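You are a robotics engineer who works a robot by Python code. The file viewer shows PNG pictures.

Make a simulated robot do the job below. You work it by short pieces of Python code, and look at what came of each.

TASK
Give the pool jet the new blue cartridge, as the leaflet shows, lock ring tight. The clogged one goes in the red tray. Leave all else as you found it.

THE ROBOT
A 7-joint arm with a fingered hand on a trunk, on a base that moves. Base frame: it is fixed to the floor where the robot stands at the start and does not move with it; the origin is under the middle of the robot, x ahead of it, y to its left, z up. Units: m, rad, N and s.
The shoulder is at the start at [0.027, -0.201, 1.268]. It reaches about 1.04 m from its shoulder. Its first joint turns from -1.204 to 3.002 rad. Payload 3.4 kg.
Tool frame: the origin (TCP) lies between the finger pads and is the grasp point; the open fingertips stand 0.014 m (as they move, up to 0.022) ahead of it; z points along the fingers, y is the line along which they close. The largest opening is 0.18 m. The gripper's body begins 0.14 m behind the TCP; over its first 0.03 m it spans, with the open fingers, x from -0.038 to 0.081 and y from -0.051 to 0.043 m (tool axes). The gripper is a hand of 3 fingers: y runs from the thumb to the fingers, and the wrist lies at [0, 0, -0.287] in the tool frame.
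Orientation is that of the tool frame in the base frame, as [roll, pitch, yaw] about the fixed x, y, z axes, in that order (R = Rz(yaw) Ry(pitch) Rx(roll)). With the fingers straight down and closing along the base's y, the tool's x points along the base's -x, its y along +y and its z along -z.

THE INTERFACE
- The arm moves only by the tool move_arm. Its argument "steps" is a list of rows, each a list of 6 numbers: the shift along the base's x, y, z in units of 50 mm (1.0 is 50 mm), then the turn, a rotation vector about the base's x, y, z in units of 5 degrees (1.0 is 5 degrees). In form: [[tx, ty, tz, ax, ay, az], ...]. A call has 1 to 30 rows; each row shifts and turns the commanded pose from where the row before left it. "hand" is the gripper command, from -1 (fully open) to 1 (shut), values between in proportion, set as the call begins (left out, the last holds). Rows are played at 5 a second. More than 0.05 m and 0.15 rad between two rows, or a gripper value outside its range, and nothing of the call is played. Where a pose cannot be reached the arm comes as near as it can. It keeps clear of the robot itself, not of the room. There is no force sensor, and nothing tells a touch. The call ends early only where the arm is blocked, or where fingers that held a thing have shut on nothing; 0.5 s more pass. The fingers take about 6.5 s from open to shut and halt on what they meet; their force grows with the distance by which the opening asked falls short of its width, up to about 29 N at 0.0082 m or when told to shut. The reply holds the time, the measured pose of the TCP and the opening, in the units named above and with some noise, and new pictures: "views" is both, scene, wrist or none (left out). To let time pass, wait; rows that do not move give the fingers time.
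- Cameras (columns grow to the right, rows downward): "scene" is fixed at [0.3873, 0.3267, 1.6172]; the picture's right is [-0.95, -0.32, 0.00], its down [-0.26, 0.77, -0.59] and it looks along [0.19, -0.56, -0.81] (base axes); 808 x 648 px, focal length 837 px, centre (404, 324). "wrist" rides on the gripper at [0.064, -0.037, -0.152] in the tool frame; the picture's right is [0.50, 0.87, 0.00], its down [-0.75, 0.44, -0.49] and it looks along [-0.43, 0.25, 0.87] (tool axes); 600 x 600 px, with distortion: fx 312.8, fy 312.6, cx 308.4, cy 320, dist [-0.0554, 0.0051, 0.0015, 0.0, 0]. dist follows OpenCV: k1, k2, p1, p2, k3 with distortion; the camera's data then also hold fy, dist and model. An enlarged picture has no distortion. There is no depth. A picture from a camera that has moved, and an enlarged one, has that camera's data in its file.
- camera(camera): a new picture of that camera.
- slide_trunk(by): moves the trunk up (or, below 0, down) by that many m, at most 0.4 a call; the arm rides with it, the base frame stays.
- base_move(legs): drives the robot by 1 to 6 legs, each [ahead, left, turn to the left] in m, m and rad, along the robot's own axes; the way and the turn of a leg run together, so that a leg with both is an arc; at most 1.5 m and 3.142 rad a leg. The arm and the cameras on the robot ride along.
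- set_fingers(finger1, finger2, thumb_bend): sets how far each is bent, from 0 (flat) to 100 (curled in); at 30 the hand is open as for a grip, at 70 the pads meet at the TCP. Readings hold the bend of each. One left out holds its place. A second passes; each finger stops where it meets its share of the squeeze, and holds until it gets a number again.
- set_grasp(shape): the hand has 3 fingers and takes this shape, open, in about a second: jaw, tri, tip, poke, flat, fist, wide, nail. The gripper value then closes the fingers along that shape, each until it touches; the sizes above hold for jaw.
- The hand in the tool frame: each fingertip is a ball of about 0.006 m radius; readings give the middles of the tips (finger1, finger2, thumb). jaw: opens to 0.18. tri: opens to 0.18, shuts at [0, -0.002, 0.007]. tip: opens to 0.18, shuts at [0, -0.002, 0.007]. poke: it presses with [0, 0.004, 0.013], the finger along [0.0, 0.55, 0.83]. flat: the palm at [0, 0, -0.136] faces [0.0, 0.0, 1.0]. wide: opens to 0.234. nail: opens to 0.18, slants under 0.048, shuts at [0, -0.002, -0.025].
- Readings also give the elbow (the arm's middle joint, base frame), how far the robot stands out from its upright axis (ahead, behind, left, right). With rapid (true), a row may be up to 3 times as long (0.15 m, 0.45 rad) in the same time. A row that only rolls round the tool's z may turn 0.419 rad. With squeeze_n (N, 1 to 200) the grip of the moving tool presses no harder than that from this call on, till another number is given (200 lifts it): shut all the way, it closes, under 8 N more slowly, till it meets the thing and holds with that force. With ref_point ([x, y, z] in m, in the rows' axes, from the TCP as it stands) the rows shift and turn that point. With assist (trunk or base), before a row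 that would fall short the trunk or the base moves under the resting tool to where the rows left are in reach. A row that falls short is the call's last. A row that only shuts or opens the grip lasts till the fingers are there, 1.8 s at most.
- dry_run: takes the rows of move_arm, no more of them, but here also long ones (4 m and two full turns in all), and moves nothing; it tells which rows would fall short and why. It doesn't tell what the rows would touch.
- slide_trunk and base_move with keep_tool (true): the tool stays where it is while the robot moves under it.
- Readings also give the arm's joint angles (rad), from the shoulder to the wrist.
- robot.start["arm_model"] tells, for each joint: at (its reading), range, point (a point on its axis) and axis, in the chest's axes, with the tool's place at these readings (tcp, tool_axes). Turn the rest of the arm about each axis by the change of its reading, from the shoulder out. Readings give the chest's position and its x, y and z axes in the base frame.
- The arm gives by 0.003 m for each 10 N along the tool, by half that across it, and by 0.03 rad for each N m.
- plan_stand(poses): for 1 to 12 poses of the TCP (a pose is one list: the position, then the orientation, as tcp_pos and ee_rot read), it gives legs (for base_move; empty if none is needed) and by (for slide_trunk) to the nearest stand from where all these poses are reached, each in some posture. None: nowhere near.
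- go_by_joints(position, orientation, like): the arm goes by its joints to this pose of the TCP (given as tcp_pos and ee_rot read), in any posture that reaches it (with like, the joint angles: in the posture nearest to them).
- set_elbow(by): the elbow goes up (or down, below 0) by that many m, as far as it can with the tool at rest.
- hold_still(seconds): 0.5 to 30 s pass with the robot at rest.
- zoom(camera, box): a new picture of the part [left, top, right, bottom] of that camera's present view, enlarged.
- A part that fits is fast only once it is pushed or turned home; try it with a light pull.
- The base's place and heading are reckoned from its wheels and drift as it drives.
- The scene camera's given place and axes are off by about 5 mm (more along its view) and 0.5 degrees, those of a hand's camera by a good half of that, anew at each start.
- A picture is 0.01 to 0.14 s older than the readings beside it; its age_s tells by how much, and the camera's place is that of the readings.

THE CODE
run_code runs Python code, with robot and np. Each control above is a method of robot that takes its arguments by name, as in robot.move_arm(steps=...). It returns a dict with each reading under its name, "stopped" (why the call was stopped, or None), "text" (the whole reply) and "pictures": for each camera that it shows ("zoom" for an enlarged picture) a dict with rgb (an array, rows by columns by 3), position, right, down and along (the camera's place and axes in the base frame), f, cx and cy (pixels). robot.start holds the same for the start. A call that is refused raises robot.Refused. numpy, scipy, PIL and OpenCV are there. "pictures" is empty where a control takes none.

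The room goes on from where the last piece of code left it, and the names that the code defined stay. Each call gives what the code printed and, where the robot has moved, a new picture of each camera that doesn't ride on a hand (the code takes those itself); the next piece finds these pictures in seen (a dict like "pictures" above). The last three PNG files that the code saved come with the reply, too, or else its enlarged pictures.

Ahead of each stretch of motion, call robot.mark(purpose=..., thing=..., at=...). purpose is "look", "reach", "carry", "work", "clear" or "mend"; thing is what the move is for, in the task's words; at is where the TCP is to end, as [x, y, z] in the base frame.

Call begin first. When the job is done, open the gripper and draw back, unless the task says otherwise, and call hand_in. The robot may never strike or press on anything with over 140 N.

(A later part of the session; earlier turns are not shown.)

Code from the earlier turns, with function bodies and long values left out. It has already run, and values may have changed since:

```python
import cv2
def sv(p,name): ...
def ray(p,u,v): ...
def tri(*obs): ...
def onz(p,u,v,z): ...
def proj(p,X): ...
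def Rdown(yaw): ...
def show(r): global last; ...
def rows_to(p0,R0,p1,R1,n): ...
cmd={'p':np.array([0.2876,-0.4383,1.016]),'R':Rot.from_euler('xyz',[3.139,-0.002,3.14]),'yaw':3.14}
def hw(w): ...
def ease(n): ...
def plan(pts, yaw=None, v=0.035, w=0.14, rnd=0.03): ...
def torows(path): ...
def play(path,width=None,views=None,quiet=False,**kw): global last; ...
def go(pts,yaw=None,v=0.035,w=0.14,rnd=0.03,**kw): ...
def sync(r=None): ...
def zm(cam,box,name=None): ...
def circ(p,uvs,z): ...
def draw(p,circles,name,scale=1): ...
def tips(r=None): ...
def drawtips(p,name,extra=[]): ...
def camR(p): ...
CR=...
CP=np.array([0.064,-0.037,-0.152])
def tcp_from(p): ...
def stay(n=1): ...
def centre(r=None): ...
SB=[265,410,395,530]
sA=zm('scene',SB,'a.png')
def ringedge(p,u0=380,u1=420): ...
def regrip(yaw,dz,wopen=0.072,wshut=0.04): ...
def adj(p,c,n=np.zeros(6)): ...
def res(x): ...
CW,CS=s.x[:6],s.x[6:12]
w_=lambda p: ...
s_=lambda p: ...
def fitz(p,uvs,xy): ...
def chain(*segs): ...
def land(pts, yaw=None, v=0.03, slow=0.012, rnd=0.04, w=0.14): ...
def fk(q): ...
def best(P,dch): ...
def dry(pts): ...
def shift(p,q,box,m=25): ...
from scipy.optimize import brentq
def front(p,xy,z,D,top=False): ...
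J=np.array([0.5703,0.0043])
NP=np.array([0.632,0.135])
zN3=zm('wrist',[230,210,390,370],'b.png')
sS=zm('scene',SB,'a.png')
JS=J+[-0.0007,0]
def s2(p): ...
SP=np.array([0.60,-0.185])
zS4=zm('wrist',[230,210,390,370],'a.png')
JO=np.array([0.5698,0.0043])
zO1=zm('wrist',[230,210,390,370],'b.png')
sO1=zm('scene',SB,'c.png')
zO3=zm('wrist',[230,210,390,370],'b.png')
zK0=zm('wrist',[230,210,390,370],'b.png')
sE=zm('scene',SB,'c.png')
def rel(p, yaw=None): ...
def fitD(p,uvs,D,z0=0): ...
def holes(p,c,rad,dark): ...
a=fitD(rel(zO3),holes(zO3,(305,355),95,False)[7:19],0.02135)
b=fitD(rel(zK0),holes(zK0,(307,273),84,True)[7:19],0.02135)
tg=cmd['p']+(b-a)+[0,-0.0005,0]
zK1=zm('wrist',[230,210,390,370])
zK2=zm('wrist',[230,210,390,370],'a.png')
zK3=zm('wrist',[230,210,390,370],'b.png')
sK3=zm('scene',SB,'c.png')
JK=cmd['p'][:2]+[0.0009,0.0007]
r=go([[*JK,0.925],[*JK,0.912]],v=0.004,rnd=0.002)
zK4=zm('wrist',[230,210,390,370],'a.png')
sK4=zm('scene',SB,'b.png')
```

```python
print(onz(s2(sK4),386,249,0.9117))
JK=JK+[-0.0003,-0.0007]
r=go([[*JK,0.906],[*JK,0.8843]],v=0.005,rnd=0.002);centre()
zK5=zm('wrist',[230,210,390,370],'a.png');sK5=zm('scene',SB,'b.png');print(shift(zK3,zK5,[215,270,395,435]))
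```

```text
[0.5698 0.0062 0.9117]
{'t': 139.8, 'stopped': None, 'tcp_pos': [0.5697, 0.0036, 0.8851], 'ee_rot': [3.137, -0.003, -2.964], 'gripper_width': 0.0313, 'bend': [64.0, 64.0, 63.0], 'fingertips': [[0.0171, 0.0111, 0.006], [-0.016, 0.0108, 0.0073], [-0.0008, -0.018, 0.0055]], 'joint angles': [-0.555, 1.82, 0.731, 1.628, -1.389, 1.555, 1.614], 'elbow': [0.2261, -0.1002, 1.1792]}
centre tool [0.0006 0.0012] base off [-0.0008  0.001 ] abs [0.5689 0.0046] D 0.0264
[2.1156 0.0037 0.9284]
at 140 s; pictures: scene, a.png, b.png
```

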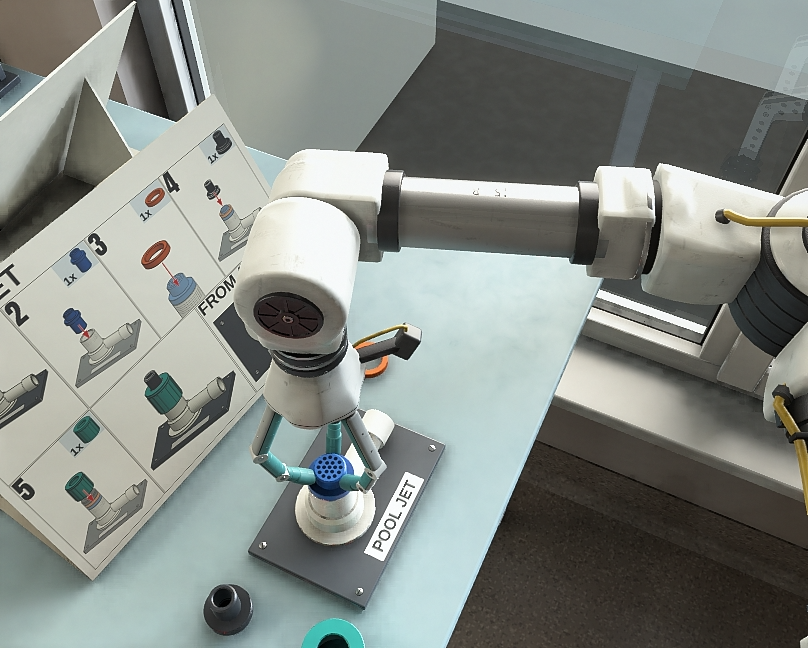

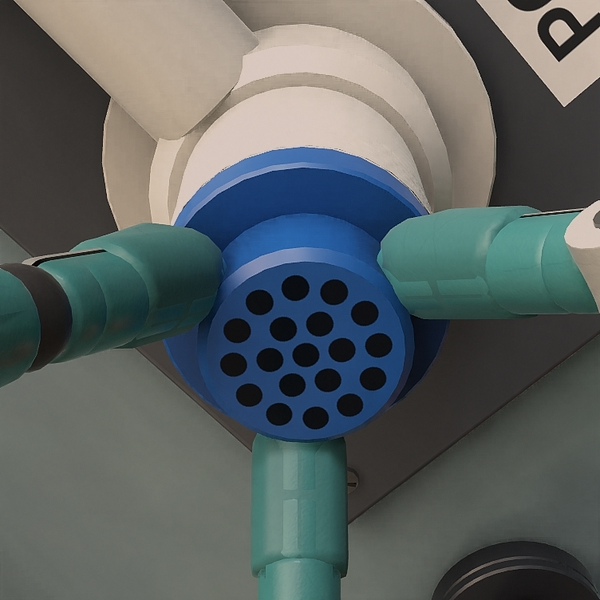

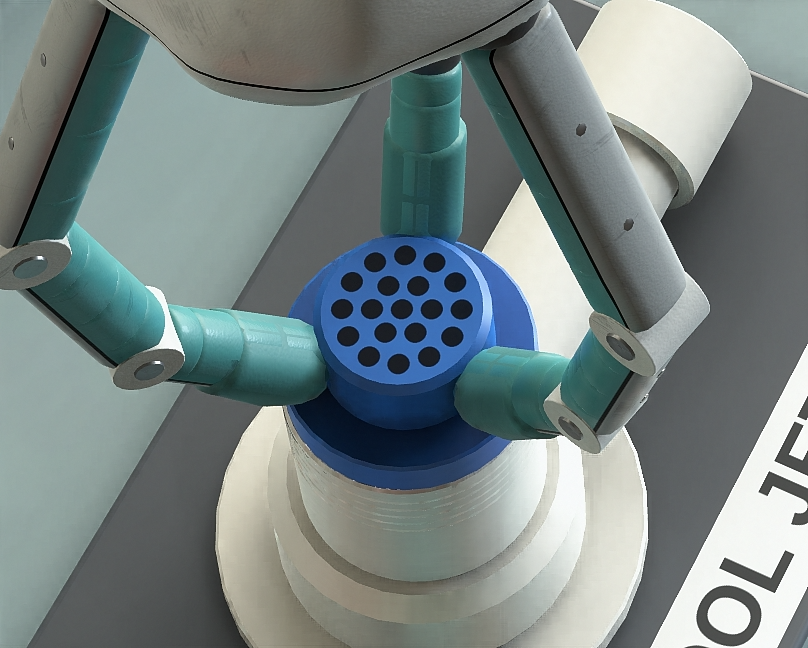

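```python
robot.mark(purpose='clear',thing='new blue cartridge',at=[*JK,0.915])
r=play(stay(1),width=0.060)
sK6=zm('scene',SB,'c.png')
robot.mark(purpose='reach',thing='orange seal',at=[*SP,0.795])
r=go([[*JK,0.922],[*SP,0.912],[SP[0]+0.001,SP[1],0.815]],v=0.035,rnd=0.03,views='wrist')
zS7=zm('wrist',[230,210,390,370],'a.png');sS7=zm('scene',[290,300,420,420],'b.png')
```

```text
{'t': 141.2, 'stopped': None, 'tcp_pos': [0.5697, 0.0036, 0.8846], 'ee_rot': [3.139, -0.003, -2.964], 'gripper_width': 0.0595, 'bend': [57.0, 57.0, 57.0], 'fingertips': [[0.0308, 0.0182, 0.0068], [-0.0312, 0.0178, 0.0075], [-0.0001, -0.0356, 0.0069]], 'joint angles': [-0.555, 1.82, 0.731, 1.628, -1.389, 1.555, 1.614], 'elbow': [0.2288, -0.0997, 1.1779]}
{'t': 144.2, 'stopped': None, 'tcp_pos': [0.6006, -0.1847, 0.8137], 'ee_rot': [-3.139, -0.001, -2.965], 'gripper_width': 0.0603, 'bend': [57.0, 57.0, 57.0], 'fingertips': [[0.0308, 0.0182, 0.0068], [-0.0312, 0.0178, 0.0075], [-0.0001, -0.0356, 0.0069]], 'joint angles': [-0.778, 1.866, 0.658, 1.052, -1.272, 1.389, 1.065], 'elbow': [0.2543, -0.0967, 1.1631]}
at 144 s; pictures: scene, c.png, a.png, b.png
```

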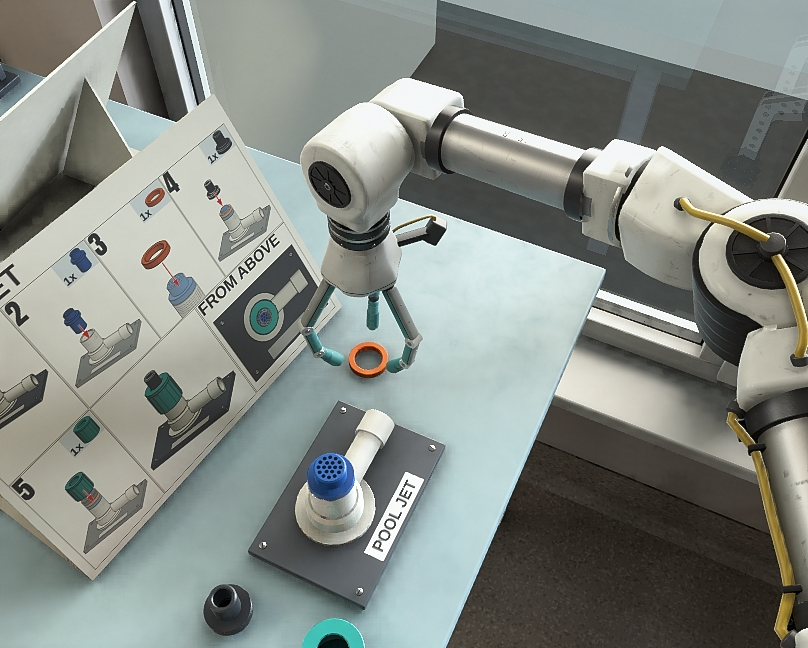

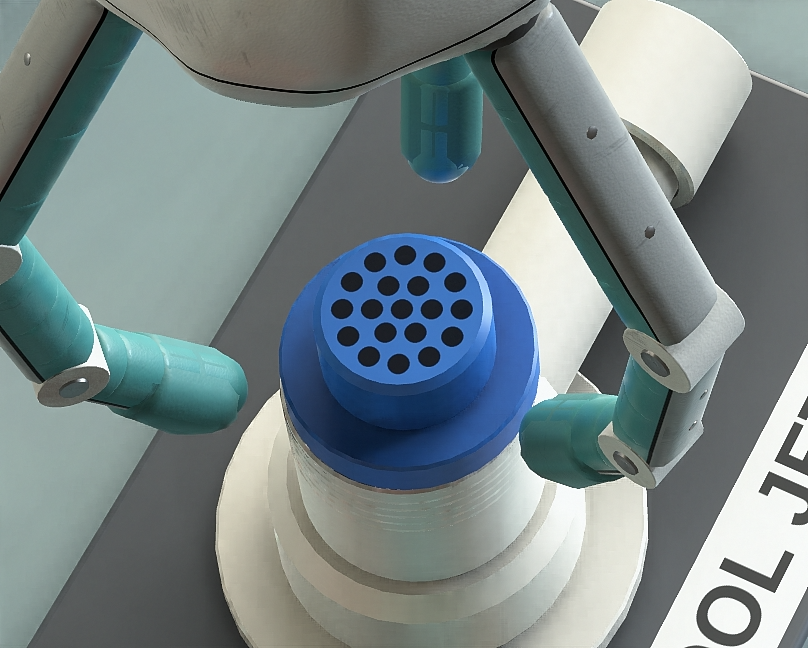

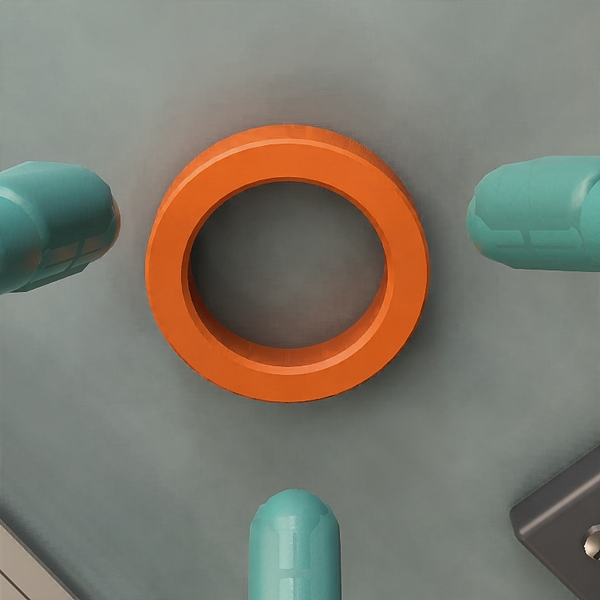

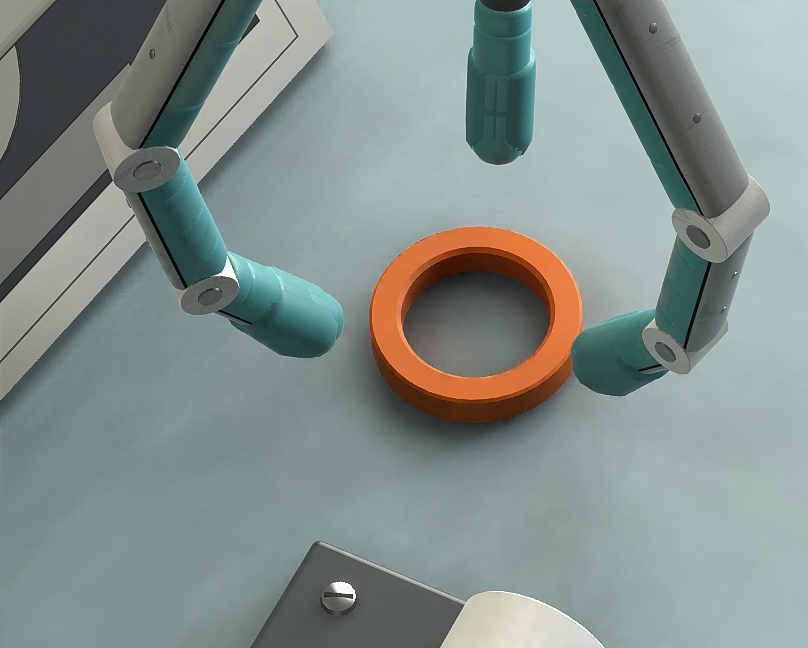

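```python
a=circ(rel(zS4),[(137,325),(451,325),(295,466),(185,424),(403,424)],-0.005);b=circ(rel(zS7),[(145,273),(430,273),(288,403),(187,364),(388,364)],-0.0255);print(a,b)
c=cmd['p'][:2]+0.7*(b-a)[:2];print(c)
r=go([[*c,0.7958]],v=0.007,width=0.053)
r=play([(np.array([*c,z]),cmd['yaw']) for z in (0.7955,0.7951,0.7948,0.7948,0.7948,0.7948)],width=0.034,squeeze_n=8);centre()
zS8=zm('wrist',[230,210,390,370],'a.png');sS8=zm('scene',[290,300,420,420],'b.png');print(shift(zS4,zS8,[180,175,420,450]))
```

```text
[-0.0013 -0.0005  0.047   0.0001] [-0.0008 -0.0014  0.0471  0.    ]
[ 0.6014 -0.1856]
{'t': 145.4, 'stopped': None, 'tcp_pos': [0.6017, -0.1848, 0.7941], 'ee_rot': [-3.139, -0.001, -2.967], 'gripper_width': 0.0522, 'bend': [58.0, 59.0, 58.0], 'fingertips': [[0.0276, 0.0162, 0.0063], [-0.0287, 0.0165, 0.0069], [-0.0003, -0.0326, 0.0081]], 'joint angles': [-0.845, 1.859, 0.7, 1.051, -1.278, 1.358, 1.063], 'elbow': [0.2572, -0.0942, 1.1528]}
{'t': 147.3, 'stopped': None, 'tcp_pos': [0.6019, -0.1853, 0.794], 'ee_rot': [-3.139, -0.001, -2.967], 'gripper_width': 0.0416, 'bend': [61.0, 61.0, 61.0], 'fingertips': [[0.0233, 0.0141, 0.0071], [-0.0233, 0.0135, 0.0074], [-0.0002, -0.0257, 0.0068]], 'joint angles': [-0.848, 1.859, 0.7, 1.047, -1.274, 1.356, 1.061], 'elbow': [0.2567, -0.0951, 1.1537]}
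centre tool [0.0002 0.0009] base off [-0.0003  0.0009] abs [ 0.6016 -0.1844] D 0.0412
[2.42   4.6182 0.9631]
at 147 s; pictures: scene, a.png, b.png
```

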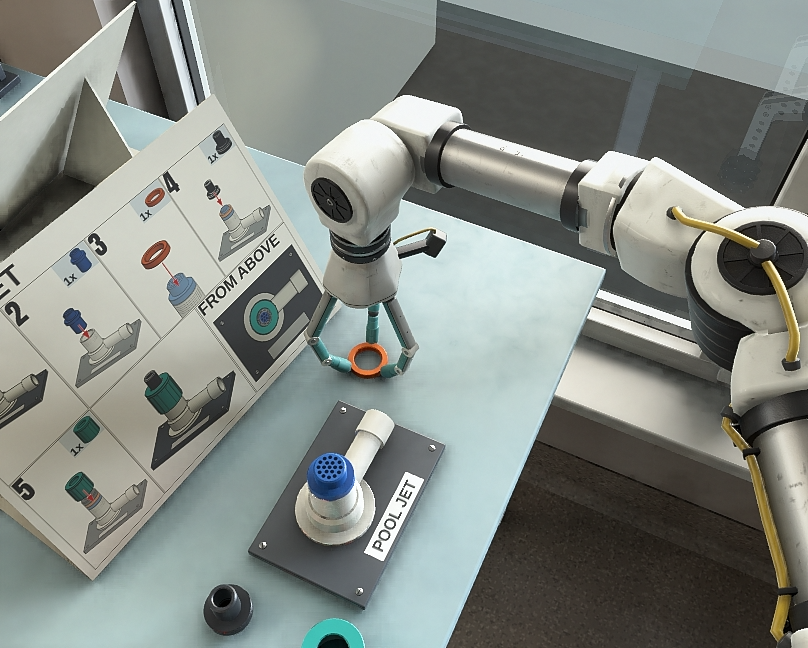

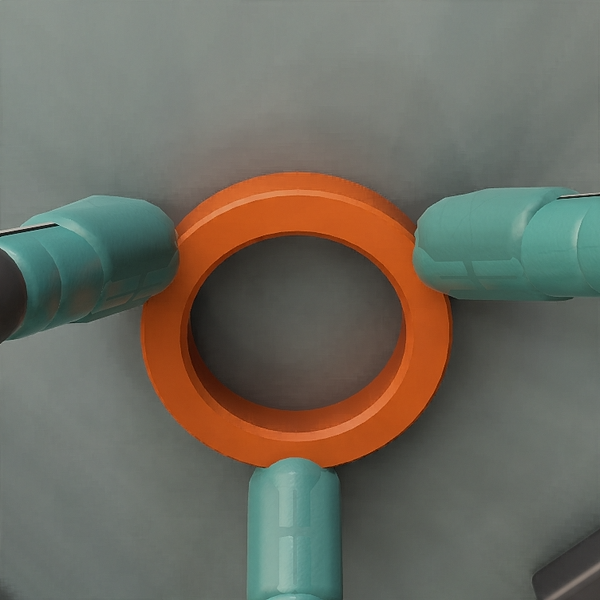

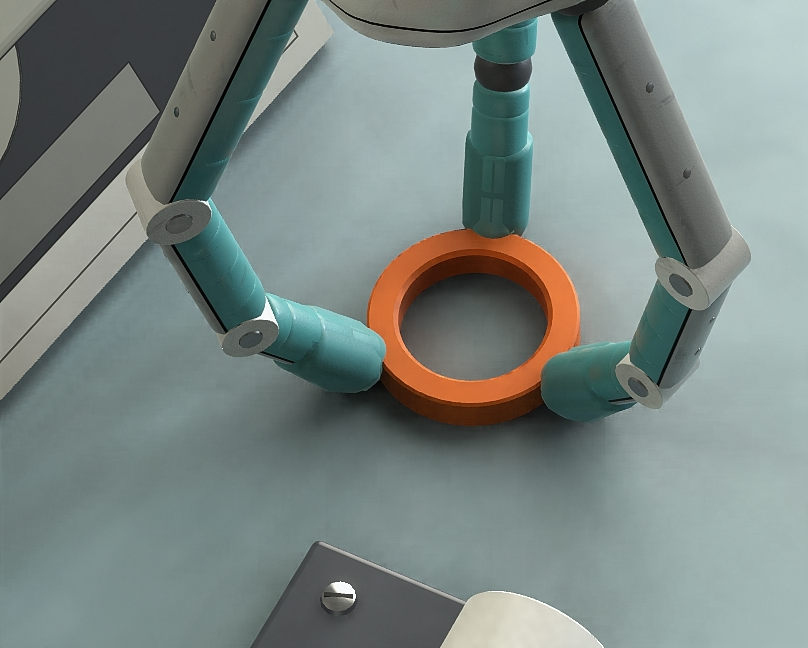

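```python
robot.mark(purpose='carry',thing='orange seal',at=[*JS,0.883])
r=go([[*c,0.808]],v=0.005);centre()
zS9=zm('wrist',[230,210,390,370],'a.png');sS9=zm('scene',[290,300,420,420],'b.png');print(shift(zS8,zS9,[180,175,420,450]))
```

```text
{'t': 148.6, 'stopped': None, 'tcp_pos': [0.6006, -0.1859, 0.8074], 'ee_rot': [-3.139, -0.001, -2.967], 'gripper_width': 0.0416, 'bend': [61.0, 61.0, 61.0], 'fingertips': [[0.0233, 0.0141, 0.0071], [-0.0233, 0.0135, 0.0074], [-0.0002, -0.0257, 0.0068]], 'joint angles': [-0.813, 1.859, 0.696, 1.052, -1.286, 1.386, 1.065], 'elbow': [0.256, -0.0984, 1.1572]}
centre tool [0.0002 0.0009] base off [-0.0003  0.0009] abs [ 0.6003 -0.185 ] D 0.0412
[-0.2446 -0.0721  0.7668]
at 149 s; pictures: scene, a.png, b.png
```

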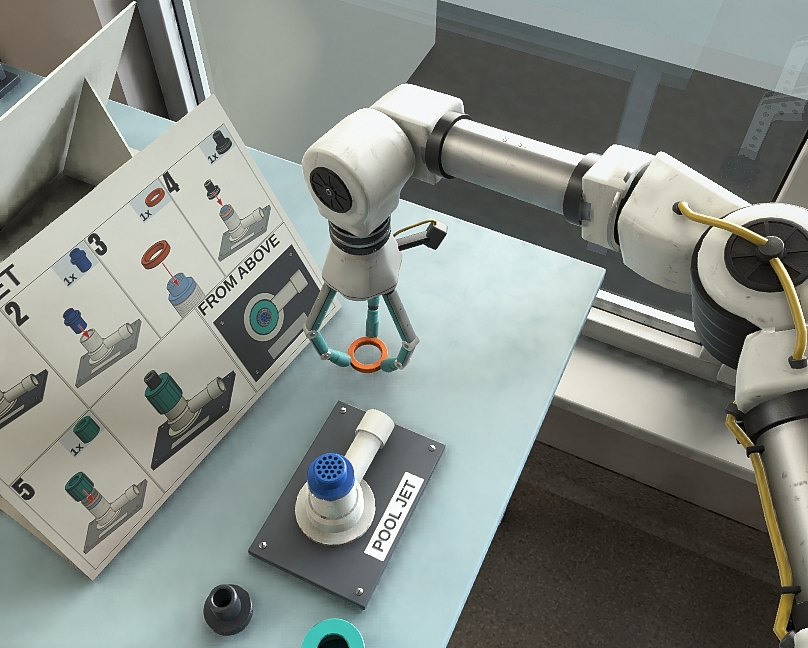

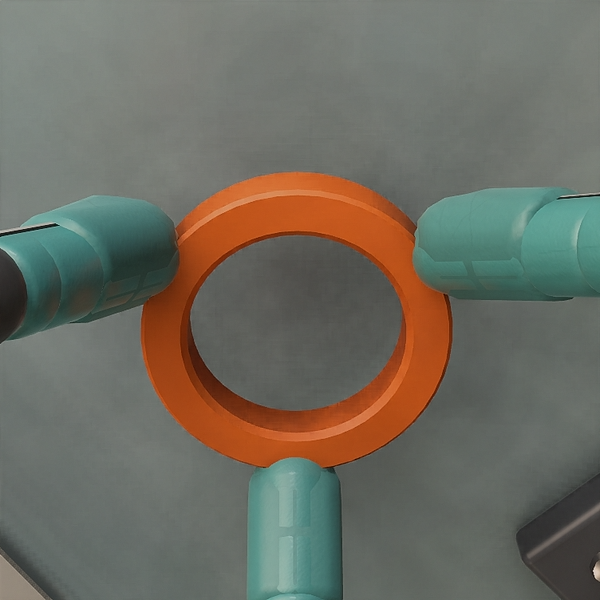

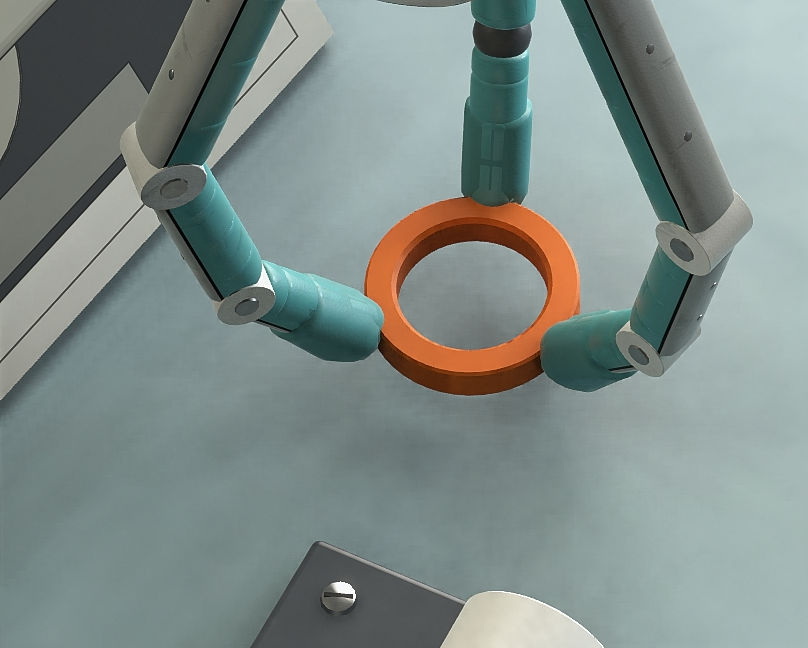

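```python
JS=np.array([0.5694,0.0044])
r=go([[*c,0.922],[*JS,0.922],[*JS,0.904]],v=0.03,rnd=0.035,views='wrist');centre()
zS10=zm('wrist',[230,210,390,370],'a.png');sS10=zm('scene',SB,'b.png')
```

```text
{'t': 151.7, 'stopped': None, 'tcp_pos': [0.5682, 0.0054, 0.9037], 'ee_rot': [-3.139, -0.001, -2.967], 'gripper_width': 0.0413, 'bend': [61.0, 61.0, 61.0], 'fingertips': [[0.0233, 0.0141, 0.0071], [-0.024, 0.0138, 0.0066], [-0.0002, -0.0257, 0.0068]], 'joint angles': [-0.531, 1.826, 0.752, 1.628, -1.384, 1.597, 1.621], 'elbow': [0.228, -0.1022, 1.1802]}
centre tool [-0.0003  0.0012] base off [0.0001 0.0012] abs [0.5683 0.0066] D 0.0418
at 152 s; pictures: scene, a.png, b.png
```

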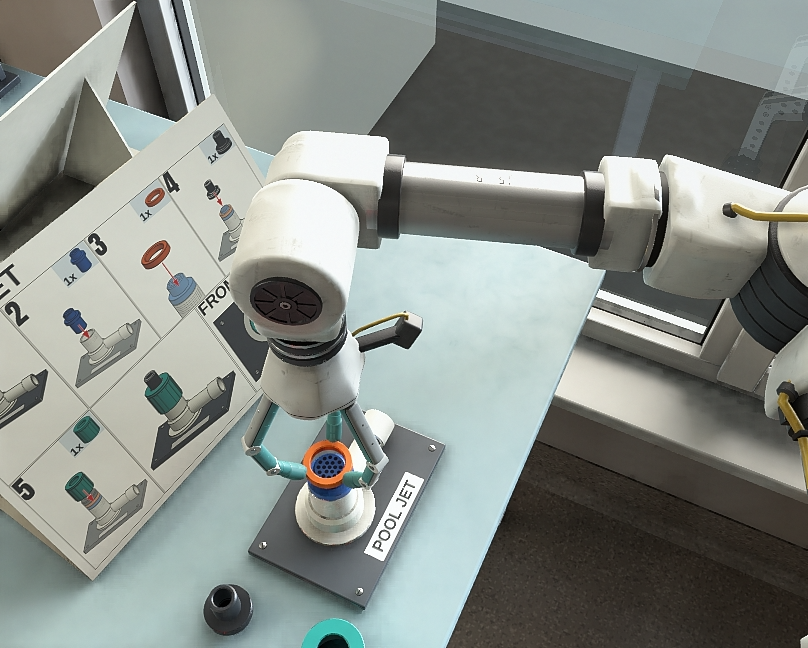

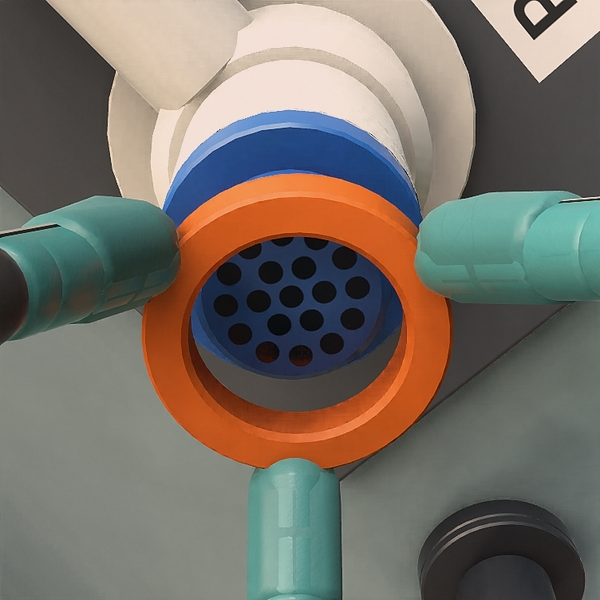

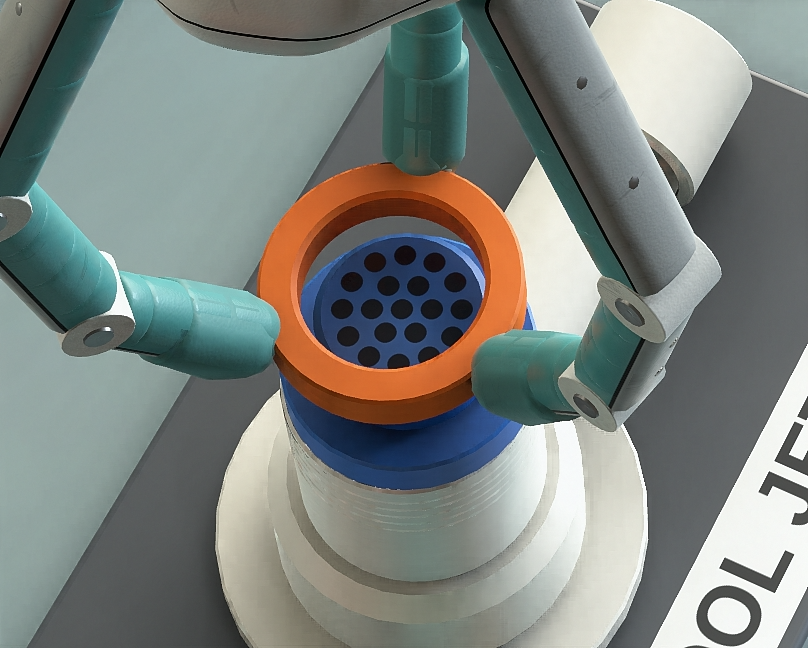

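```python
seal=circ(rel(zS10),[(142,327),(453,327),(298,468),(188,425),(407,425)],-0.0055)
seal_in=circ(rel(zS10),[(181,328),(415,328),(298,232),(298,440)],-0.0045)
head=onz(rel(zS10),291.5,296.5,-0.018)
print(seal,seal_in,head,head[:2]-seal_in[:2])
s_seal=circ(s2(sS10),[(258,281),(525,281),(391,162),(391,400)],0.8992);s_head=onz(s2(sS10),402,309,0.8865)
print(s_seal,s_head,s_head[:2]-s_seal[:2])
print('ref',circ(s2(sS),[(276,325),(538,325),(407,209),(407,441)],0.8785),onz(s2(sS),400.5,307,0.8865))
```

```text
[-0.0011  0.0004  0.0468  0.0001] [-0.0008  0.0007  0.0349  0.0002] [-0.0012 -0.0009 -0.018 ] [-0.0004 -0.0016]
[0.57   0.0056 0.0469 0.0001] [0.5692 0.0048 0.8865] [-0.0007 -0.0008]
ref [0.5693 0.0035 0.0467 0.0003] [0.5696 0.0045 0.8865]
at 152 s; pictures: none, as the robot has not moved
```

```python
JS=JS+[-0.0006,-0.0014]
r=go([[*JS,0.902],[*JS,0.8832]],v=0.004,rnd=0.001);centre()
zS11=zm('wrist',[230,210,390,370],'a.png');sS11=zm('scene',SB,'b.png')
```

```text
{'t': 153.6, 'stopped': None, 'tcp_pos': [0.5682, 0.0033, 0.8834], 'ee_rot': [-3.141, -0.001, -2.967], 'gripper_width': 0.0412, 'bend': [61.0, 61.0, 61.0], 'fingertips': [[0.0233, 0.0141, 0.0071], [-0.0234, 0.0137, 0.0075], [-0.0002, -0.0257, 0.0068]], 'joint angles': [-0.552, 1.813, 0.73, 1.635, -1.396, 1.555, 1.618], 'elbow': [0.2226, -0.0991, 1.1781]}
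centre tool [0.0001 0.001 ] base off [-0.0002  0.001 ] abs [0.568  0.0043] D 0.0414
at 154 s; pictures: scene, a.png, b.png
```

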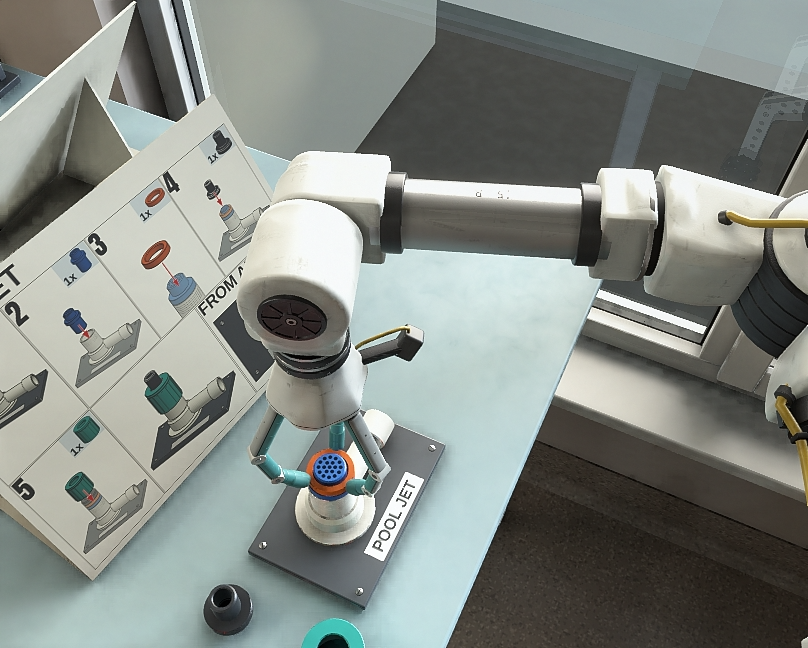

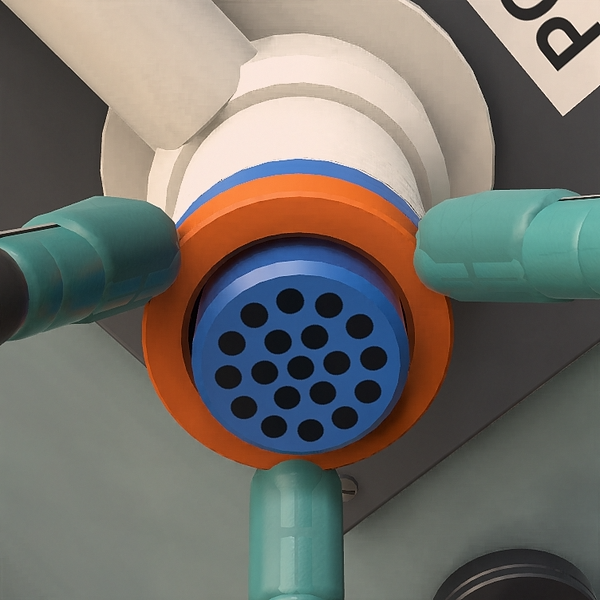

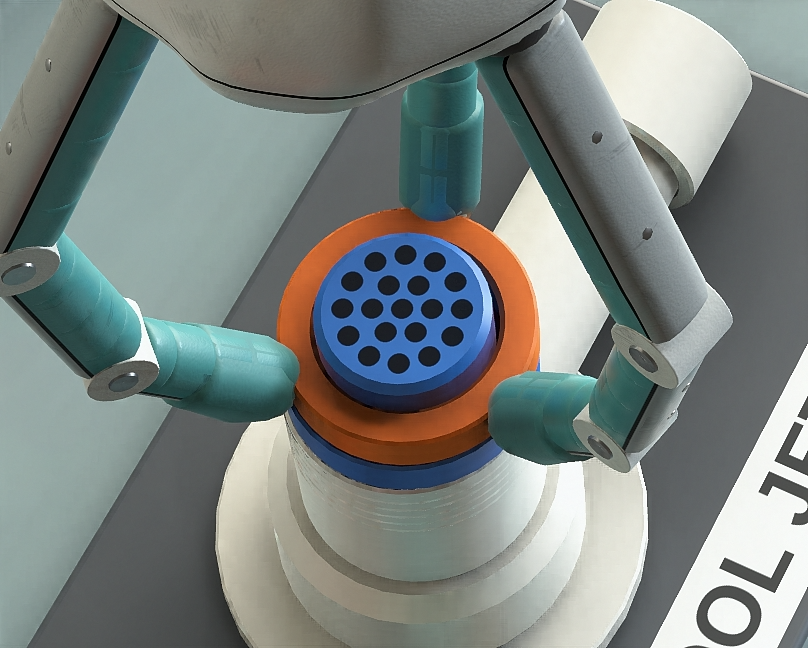

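```python
robot.mark(purpose='clear',thing='orange seal',at=[*JS,0.91])
r=play(stay(4)+plan([[*JS,0.907]],v=0.012),width=0.057)
sS12=zm('scene',SB,'c.png')
robot.mark(purpose='reach',thing='nozzle',at=[*NP,0.815])
r=go([[*JS,0.918],[*NP,0.918],[*NP,0.845]],v=0.03,rnd=0.035,width=0.044,views='wrist')
zN5=zm('wrist',[230,210,390,370],'a.png');sS13=zm('scene',SB,'b.png')
```

```text
{'t': 156.3, 'stopped': None, 'tcp_pos': [0.5668, 0.0035, 0.9066], 'ee_rot': [-3.139, -0.001, -2.967], 'gripper_width': 0.057, 'bend': [57.0, 57.0, 57.0], 'fingertips': [[0.0299, 0.0172, 0.0081], [-0.03, 0.0173, 0.0062], [0.0, -0.0337, 0.0066]], 'joint angles': [-0.511, 1.824, 0.737, 1.625, -1.381, 1.599, 1.614], 'elbow': [0.2267, -0.101, 1.1832]}
{'t': 158.9, 'stopped': None, 'tcp_pos': [0.6312, 0.136, 0.8462], 'ee_rot': [-3.139, -0.001, -2.967], 'gripper_width': 0.0443, 'bend': [60.0, 60.0, 60.0], 'fingertips': [[0.024, 0.0136, 0.0063], [-0.0245, 0.0137, 0.0065], [0.0, -0.0273, 0.0074]], 'joint angles': [-0.782, 2.149, 0.78, 1.63, -1.26, 1.312, 1.859], 'elbow': [0.3343, -0.0419, 1.2219]}
at 159 s; pictures: scene, c.png, a.png, b.png
```

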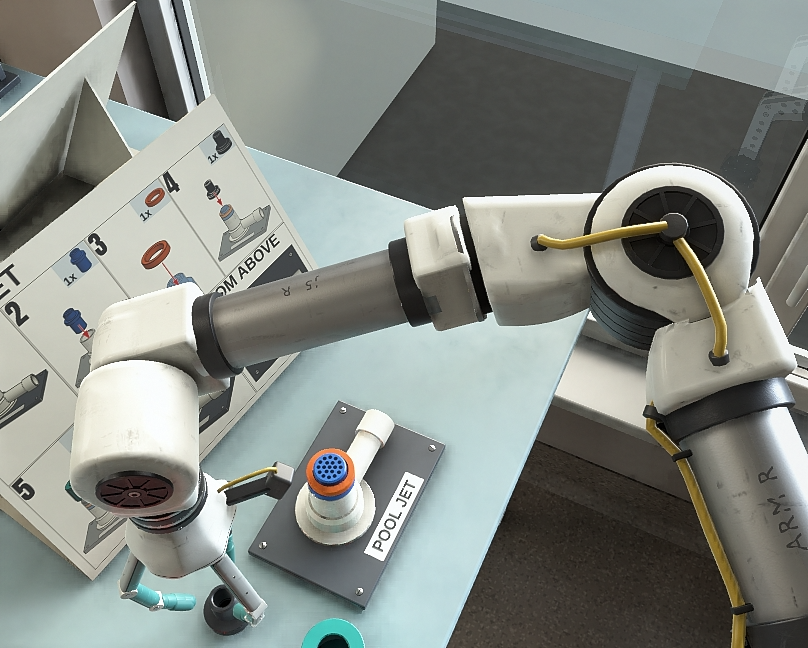

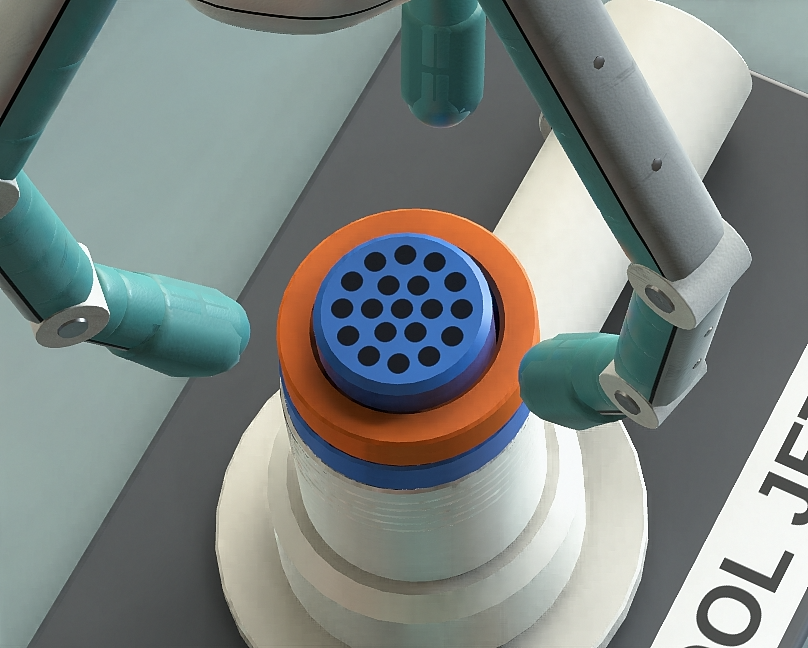

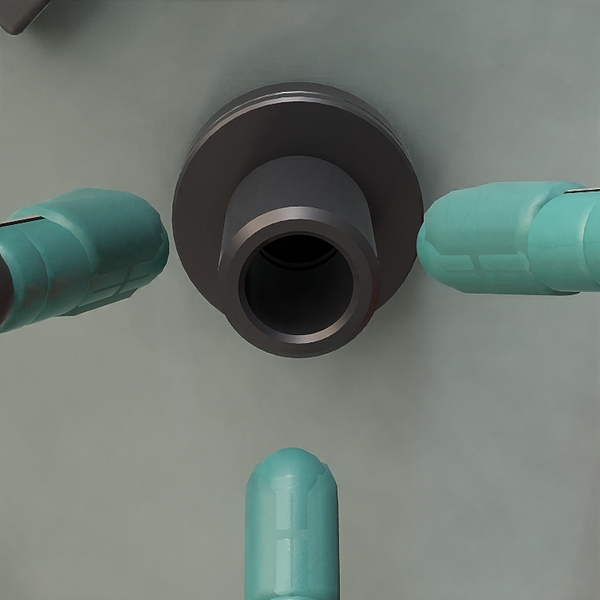

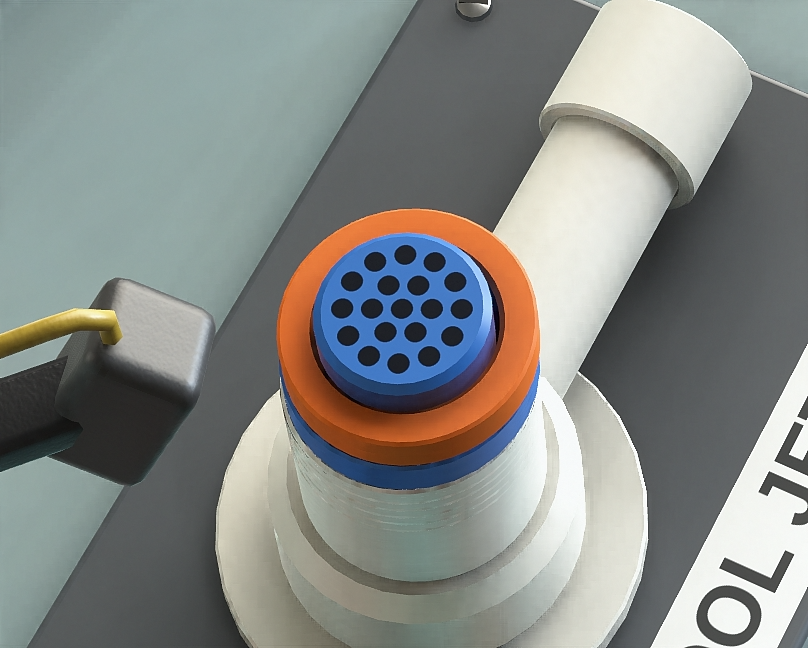

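```python
a=circ(rel(zN3),[(209,367),(396,367),(302,285),(302,451)],0.0055);b=circ(rel(zN5),[(218,281),(381,281),(299,206),(299,358)],0.0055-0.0315);print(a,b)
c=cmd['p'][:2]+np.clip((b-a)[:2],-0.002,0.002)
r=go([[*c,0.8138]],v=0.012,width=0.04)
r=play(stay(1),width=0.012,squeeze_n=12);centre()
zN6=zm('wrist',[230,210,390,370],'c.png')
if 0.018<r['gripper_width']<0.028:
    robot.mark(purpose='carry',thing='nozzle',at=[*J,0.913])
    JN=np.array([0.5698,0.004])
    r=go([[*c,0.945],[*JN,0.945],[*JN,0.926]],v=0.03,rnd=0.035,views='wrist');centre()
zN7=zm('wrist',[230,210,390,370],'a.png');sN7=zm('scene',SB,'b.png')
```

```text
[-0.0012  0.0012  0.0267  0.    ] [-0.001   0.001   0.0272  0.    ]
{'t': 160.1, 'stopped': None, 'tcp_pos': [0.6316, 0.1353, 0.8149], 'ee_rot': [-3.139, -0.001, -2.967], 'gripper_width': 0.0413, 'bend': [61.0, 61.0, 61.0], 'fingertips': [[0.0235, 0.013, 0.0071], [-0.0224, 0.013, 0.0074], [0.0006, -0.0267, 0.0068]], 'joint angles': [-0.826, 2.155, 0.754, 1.632, -1.278, 1.246, 1.864], 'elbow': [0.3396, -0.0419, 1.2096]}
{'t': 161.2, 'stopped': None, 'tcp_pos': [0.6324, 0.1355, 0.8141], 'ee_rot': [-3.141, -0.001, -2.967], 'gripper_width': 0.0256, 'bend': [66.0, 65.0, 64.0], 'fingertips': [[0.0152, 0.0081, 0.0058], [-0.0149, 0.0094, 0.0072], [-0.0003, -0.0157, 0.0055]], 'joint angles': [-0.827, 2.157, 0.754, 1.63, -1.276, 1.246, 1.862], 'elbow': [0.3428, -0.0439, 1.2111]}
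centre tool [-0.0002  0.0012] base off [-0.      0.0012] abs [0.6324 0.1367] D 0.0217
{'t': 164.1, 'stopped': None, 'tcp_pos': [0.5697, 0.0046, 0.9272], 'ee_rot': [-3.141, -0.001, -2.967], 'gripper_width': 0.0254, 'bend': [66.0, 65.0, 64.0], 'fingertips': [[0.0152, 0.0081, 0.0058], [-0.0149, 0.0094, 0.0072], [-0.0003, -0.0157, 0.0055]], 'joint angles': [-0.464, 1.847, 0.721, 1.613, -1.354, 1.627, 1.613], 'elbow': [0.2246, -0.1008, 1.1918]}
centre tool [-0.0002  0.0012] base off [-0.      0.0012] abs [0.5697 0.0058] D 0.0217
at 164 s; pictures: scene, c.png, a.png, b.png
```

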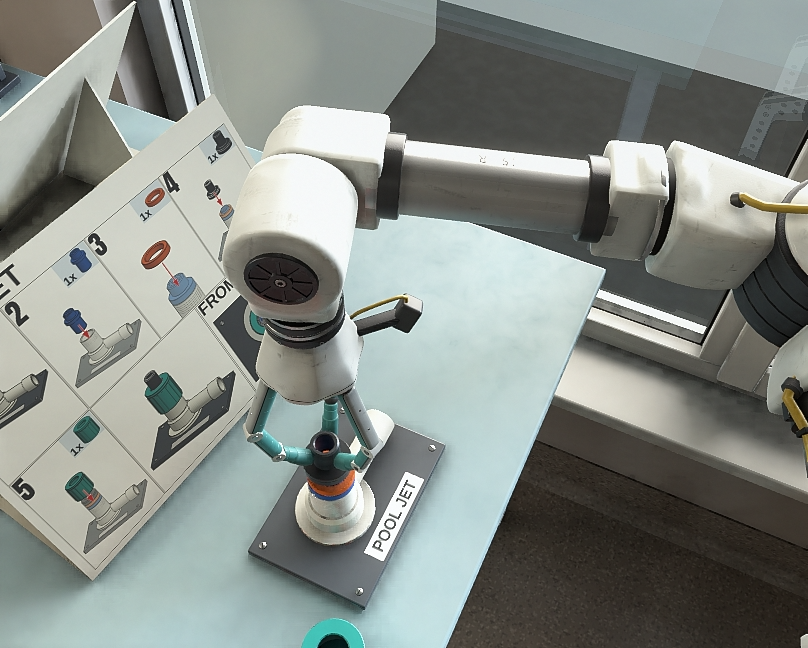

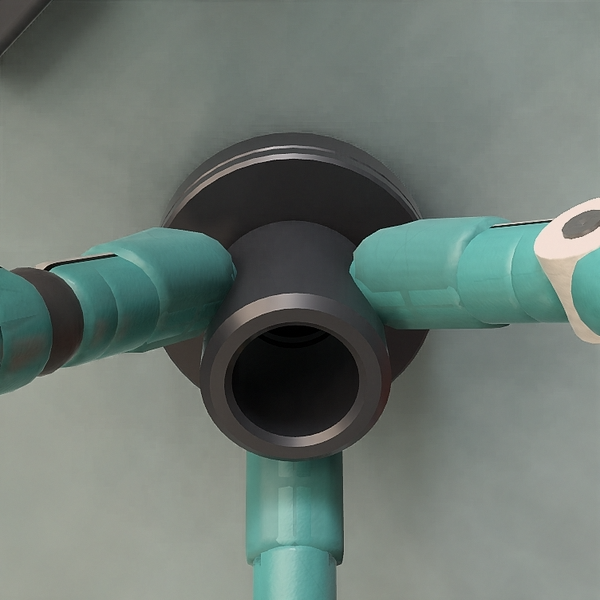

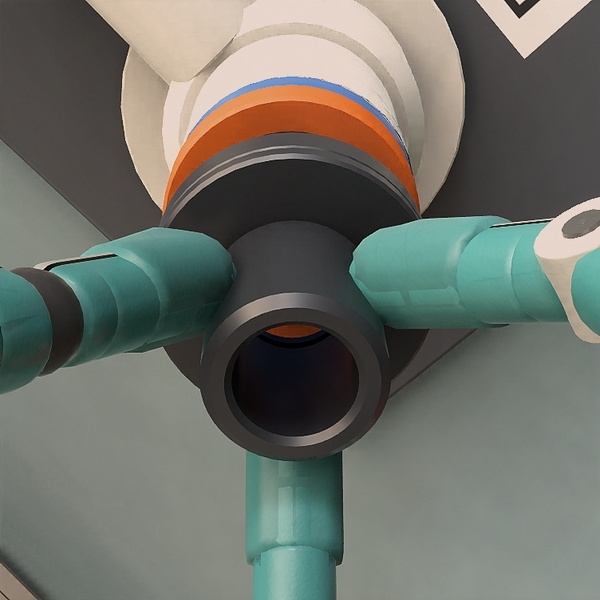

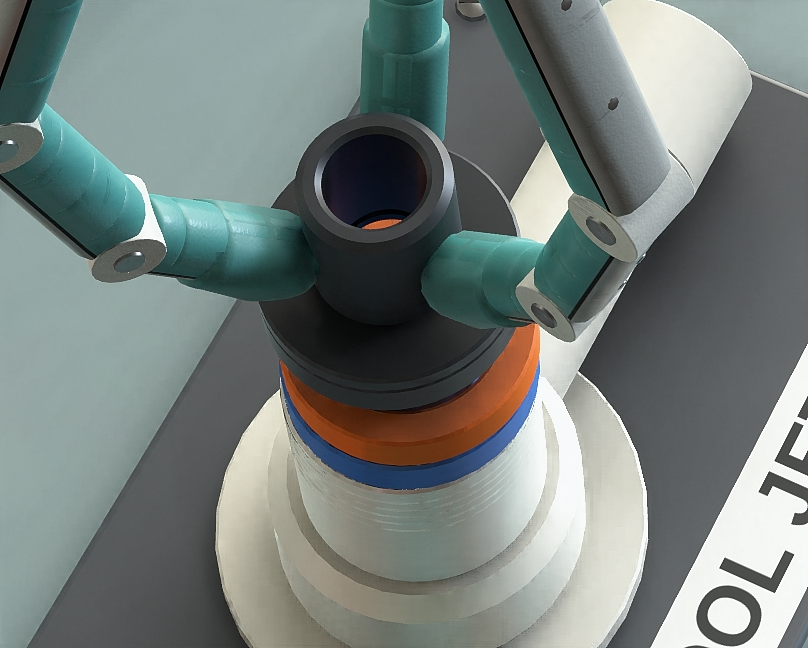

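```python
JN=JN+[-0.0010,-0.0007]
r=go([[*JN,0.924],[*JN,0.9112]],v=0.004,rnd=0.001);centre()
zN8=zm('wrist',[230,210,390,370],'a.png');sN8=zm('scene',SB,'b.png');print(shift(zN7,zN8,[215,290,385,450]))
```

```text
{'t': 165.6, 'stopped': None, 'tcp_pos': [0.5669, 0.0038, 0.9103], 'ee_rot': [-3.141, -0.001, -2.967], 'gripper_width': 0.0254, 'bend': [66.0, 65.0, 64.0], 'fingertips': [[0.0152, 0.0081, 0.0058], [-0.0149, 0.0094, 0.0072], [-0.0003, -0.0157, 0.0055]], 'joint angles': [-0.476, 1.834, 0.703, 1.623, -1.367, 1.599, 1.613], 'elbow': [0.2247, -0.0999, 1.1849]}
centre tool [-0.0002  0.0012] base off [-0.      0.0012] abs [0.5669 0.005 ] D 0.0217
[-1.0359 -0.4369  0.9352]
at 166 s; pictures: scene, a.png, b.png
```

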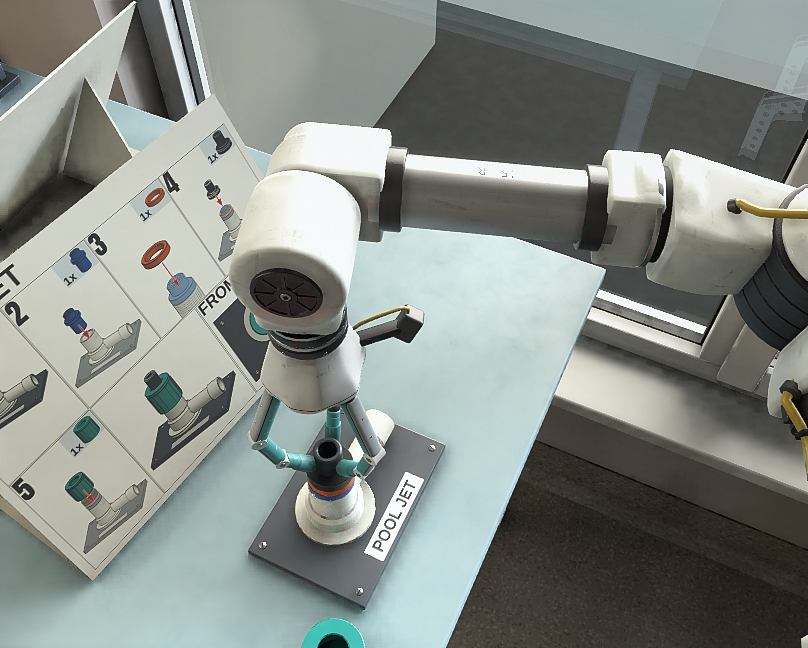

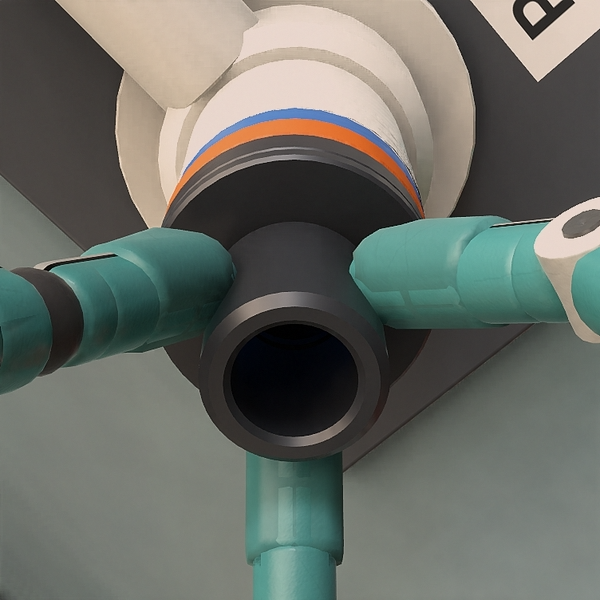

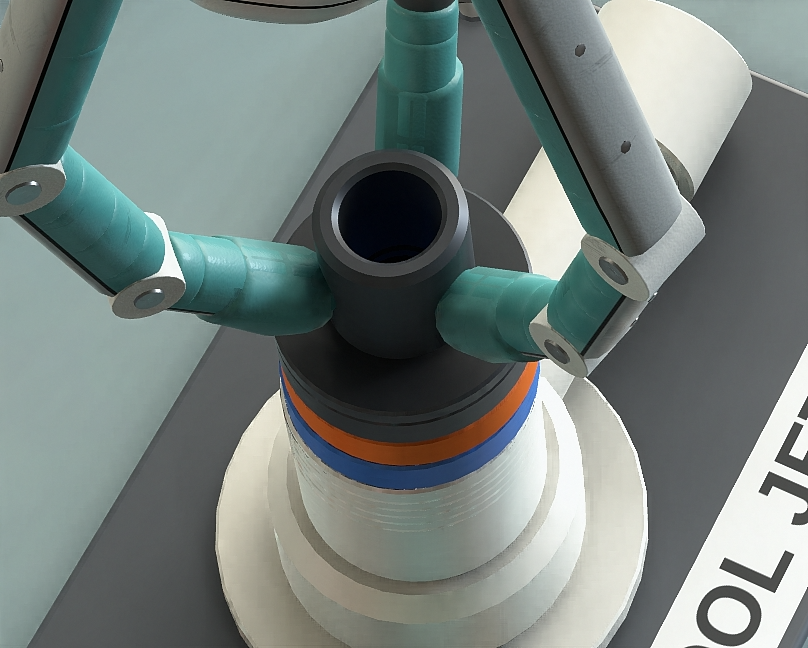

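```python
JN=JN+[0.0004,0.0008]
r=go([[*JN,0.9097]]);sN9=zm('scene',SB,'a.png');print(shift(sA,sN9,[310,160,465,290]))
robot.mark(purpose='clear',thing='nozzle',at=[*JN,0.95])
r=play(stay(3)+plan([[*JN,0.948]],v=0.014),width=0.076)
sN10=zm('scene',SB,'b.png');print(shift(sA,sN10,[310,160,465,290]));print(r['text'])
```

```text
{'t': 166.0, 'stopped': None, 'tcp_pos': [0.567, 0.0042, 0.91], 'ee_rot': [-3.139, -0.001, -2.967], 'gripper_width': 0.0258, 'bend': [66.0, 66.0, 64.0], 'fingertips': [[0.0152, 0.0081, 0.0058], [-0.0145, 0.0085, 0.0053], [-0.0001, -0.017, 0.006]], 'joint angles': [-0.478, 1.836, 0.703, 1.623, -1.367, 1.597, 1.613], 'elbow': [0.2247, -0.0999, 1.1849]}
[ 4.3272 -5.5477  0.9536]
{'t': 169.2, 'stopped': None, 'tcp_pos': [0.5682, 0.0037, 0.9476], 'ee_rot': [-3.139, -0.001, -2.967], 'gripper_width': 0.0755, 'bend': [53.0, 53.0, 53.0], 'fingertips': [[0.0385, 0.0223, 0.0068], [-0.038, 0.0217, 0.0075], [-0.0001, -0.0448, 0.0073]], 'joint angles': [-0.466, 1.85, 0.768, 1.593, -1.351, 1.676, 1.609], 'elbow': [0.2271, -0.0972, 1.1956]}
[ 4.061  -5.5595  0.9722]
t: 169.2
tcp_pos: [0.5682, 0.0037, 0.9476]
ee_rot: [-3.139, -0.001, -2.967]
gripper_width: 0.0755
shape: jaw
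bend: [53.0, 53.0, 53.0]
fingertips: [[0.0385, 0.0223, 0.0068], [-0.038, 0.0217, 0.0075], [-0.0001, -0.0448, 0.0073]]
joint angles: [-0.466, 1.85, 0.768, 1.593, -1.351, 1.676, 1.609]
elbow: [0.2271, -0.0972, 1.1956]
joints allow a turn about the tool's z of: [1.396, -4.538]
trunk travel left (down, up): [-0.215, 0.327]
robot x, y, heading: [0.0675, 0.4675, -0.004]
stands out: [0.572, 0.283, 0.269, 0.641]
chest position: [0.1176, 0.4617, 1.108]
chest axes: [[0.9851, -0.0018, -0.1717], [0.0029, 1.0, 0.0061], [0.1717, -0.0065, 0.9851]]
at 169 s; pictures: scene, a.png, b.png
```

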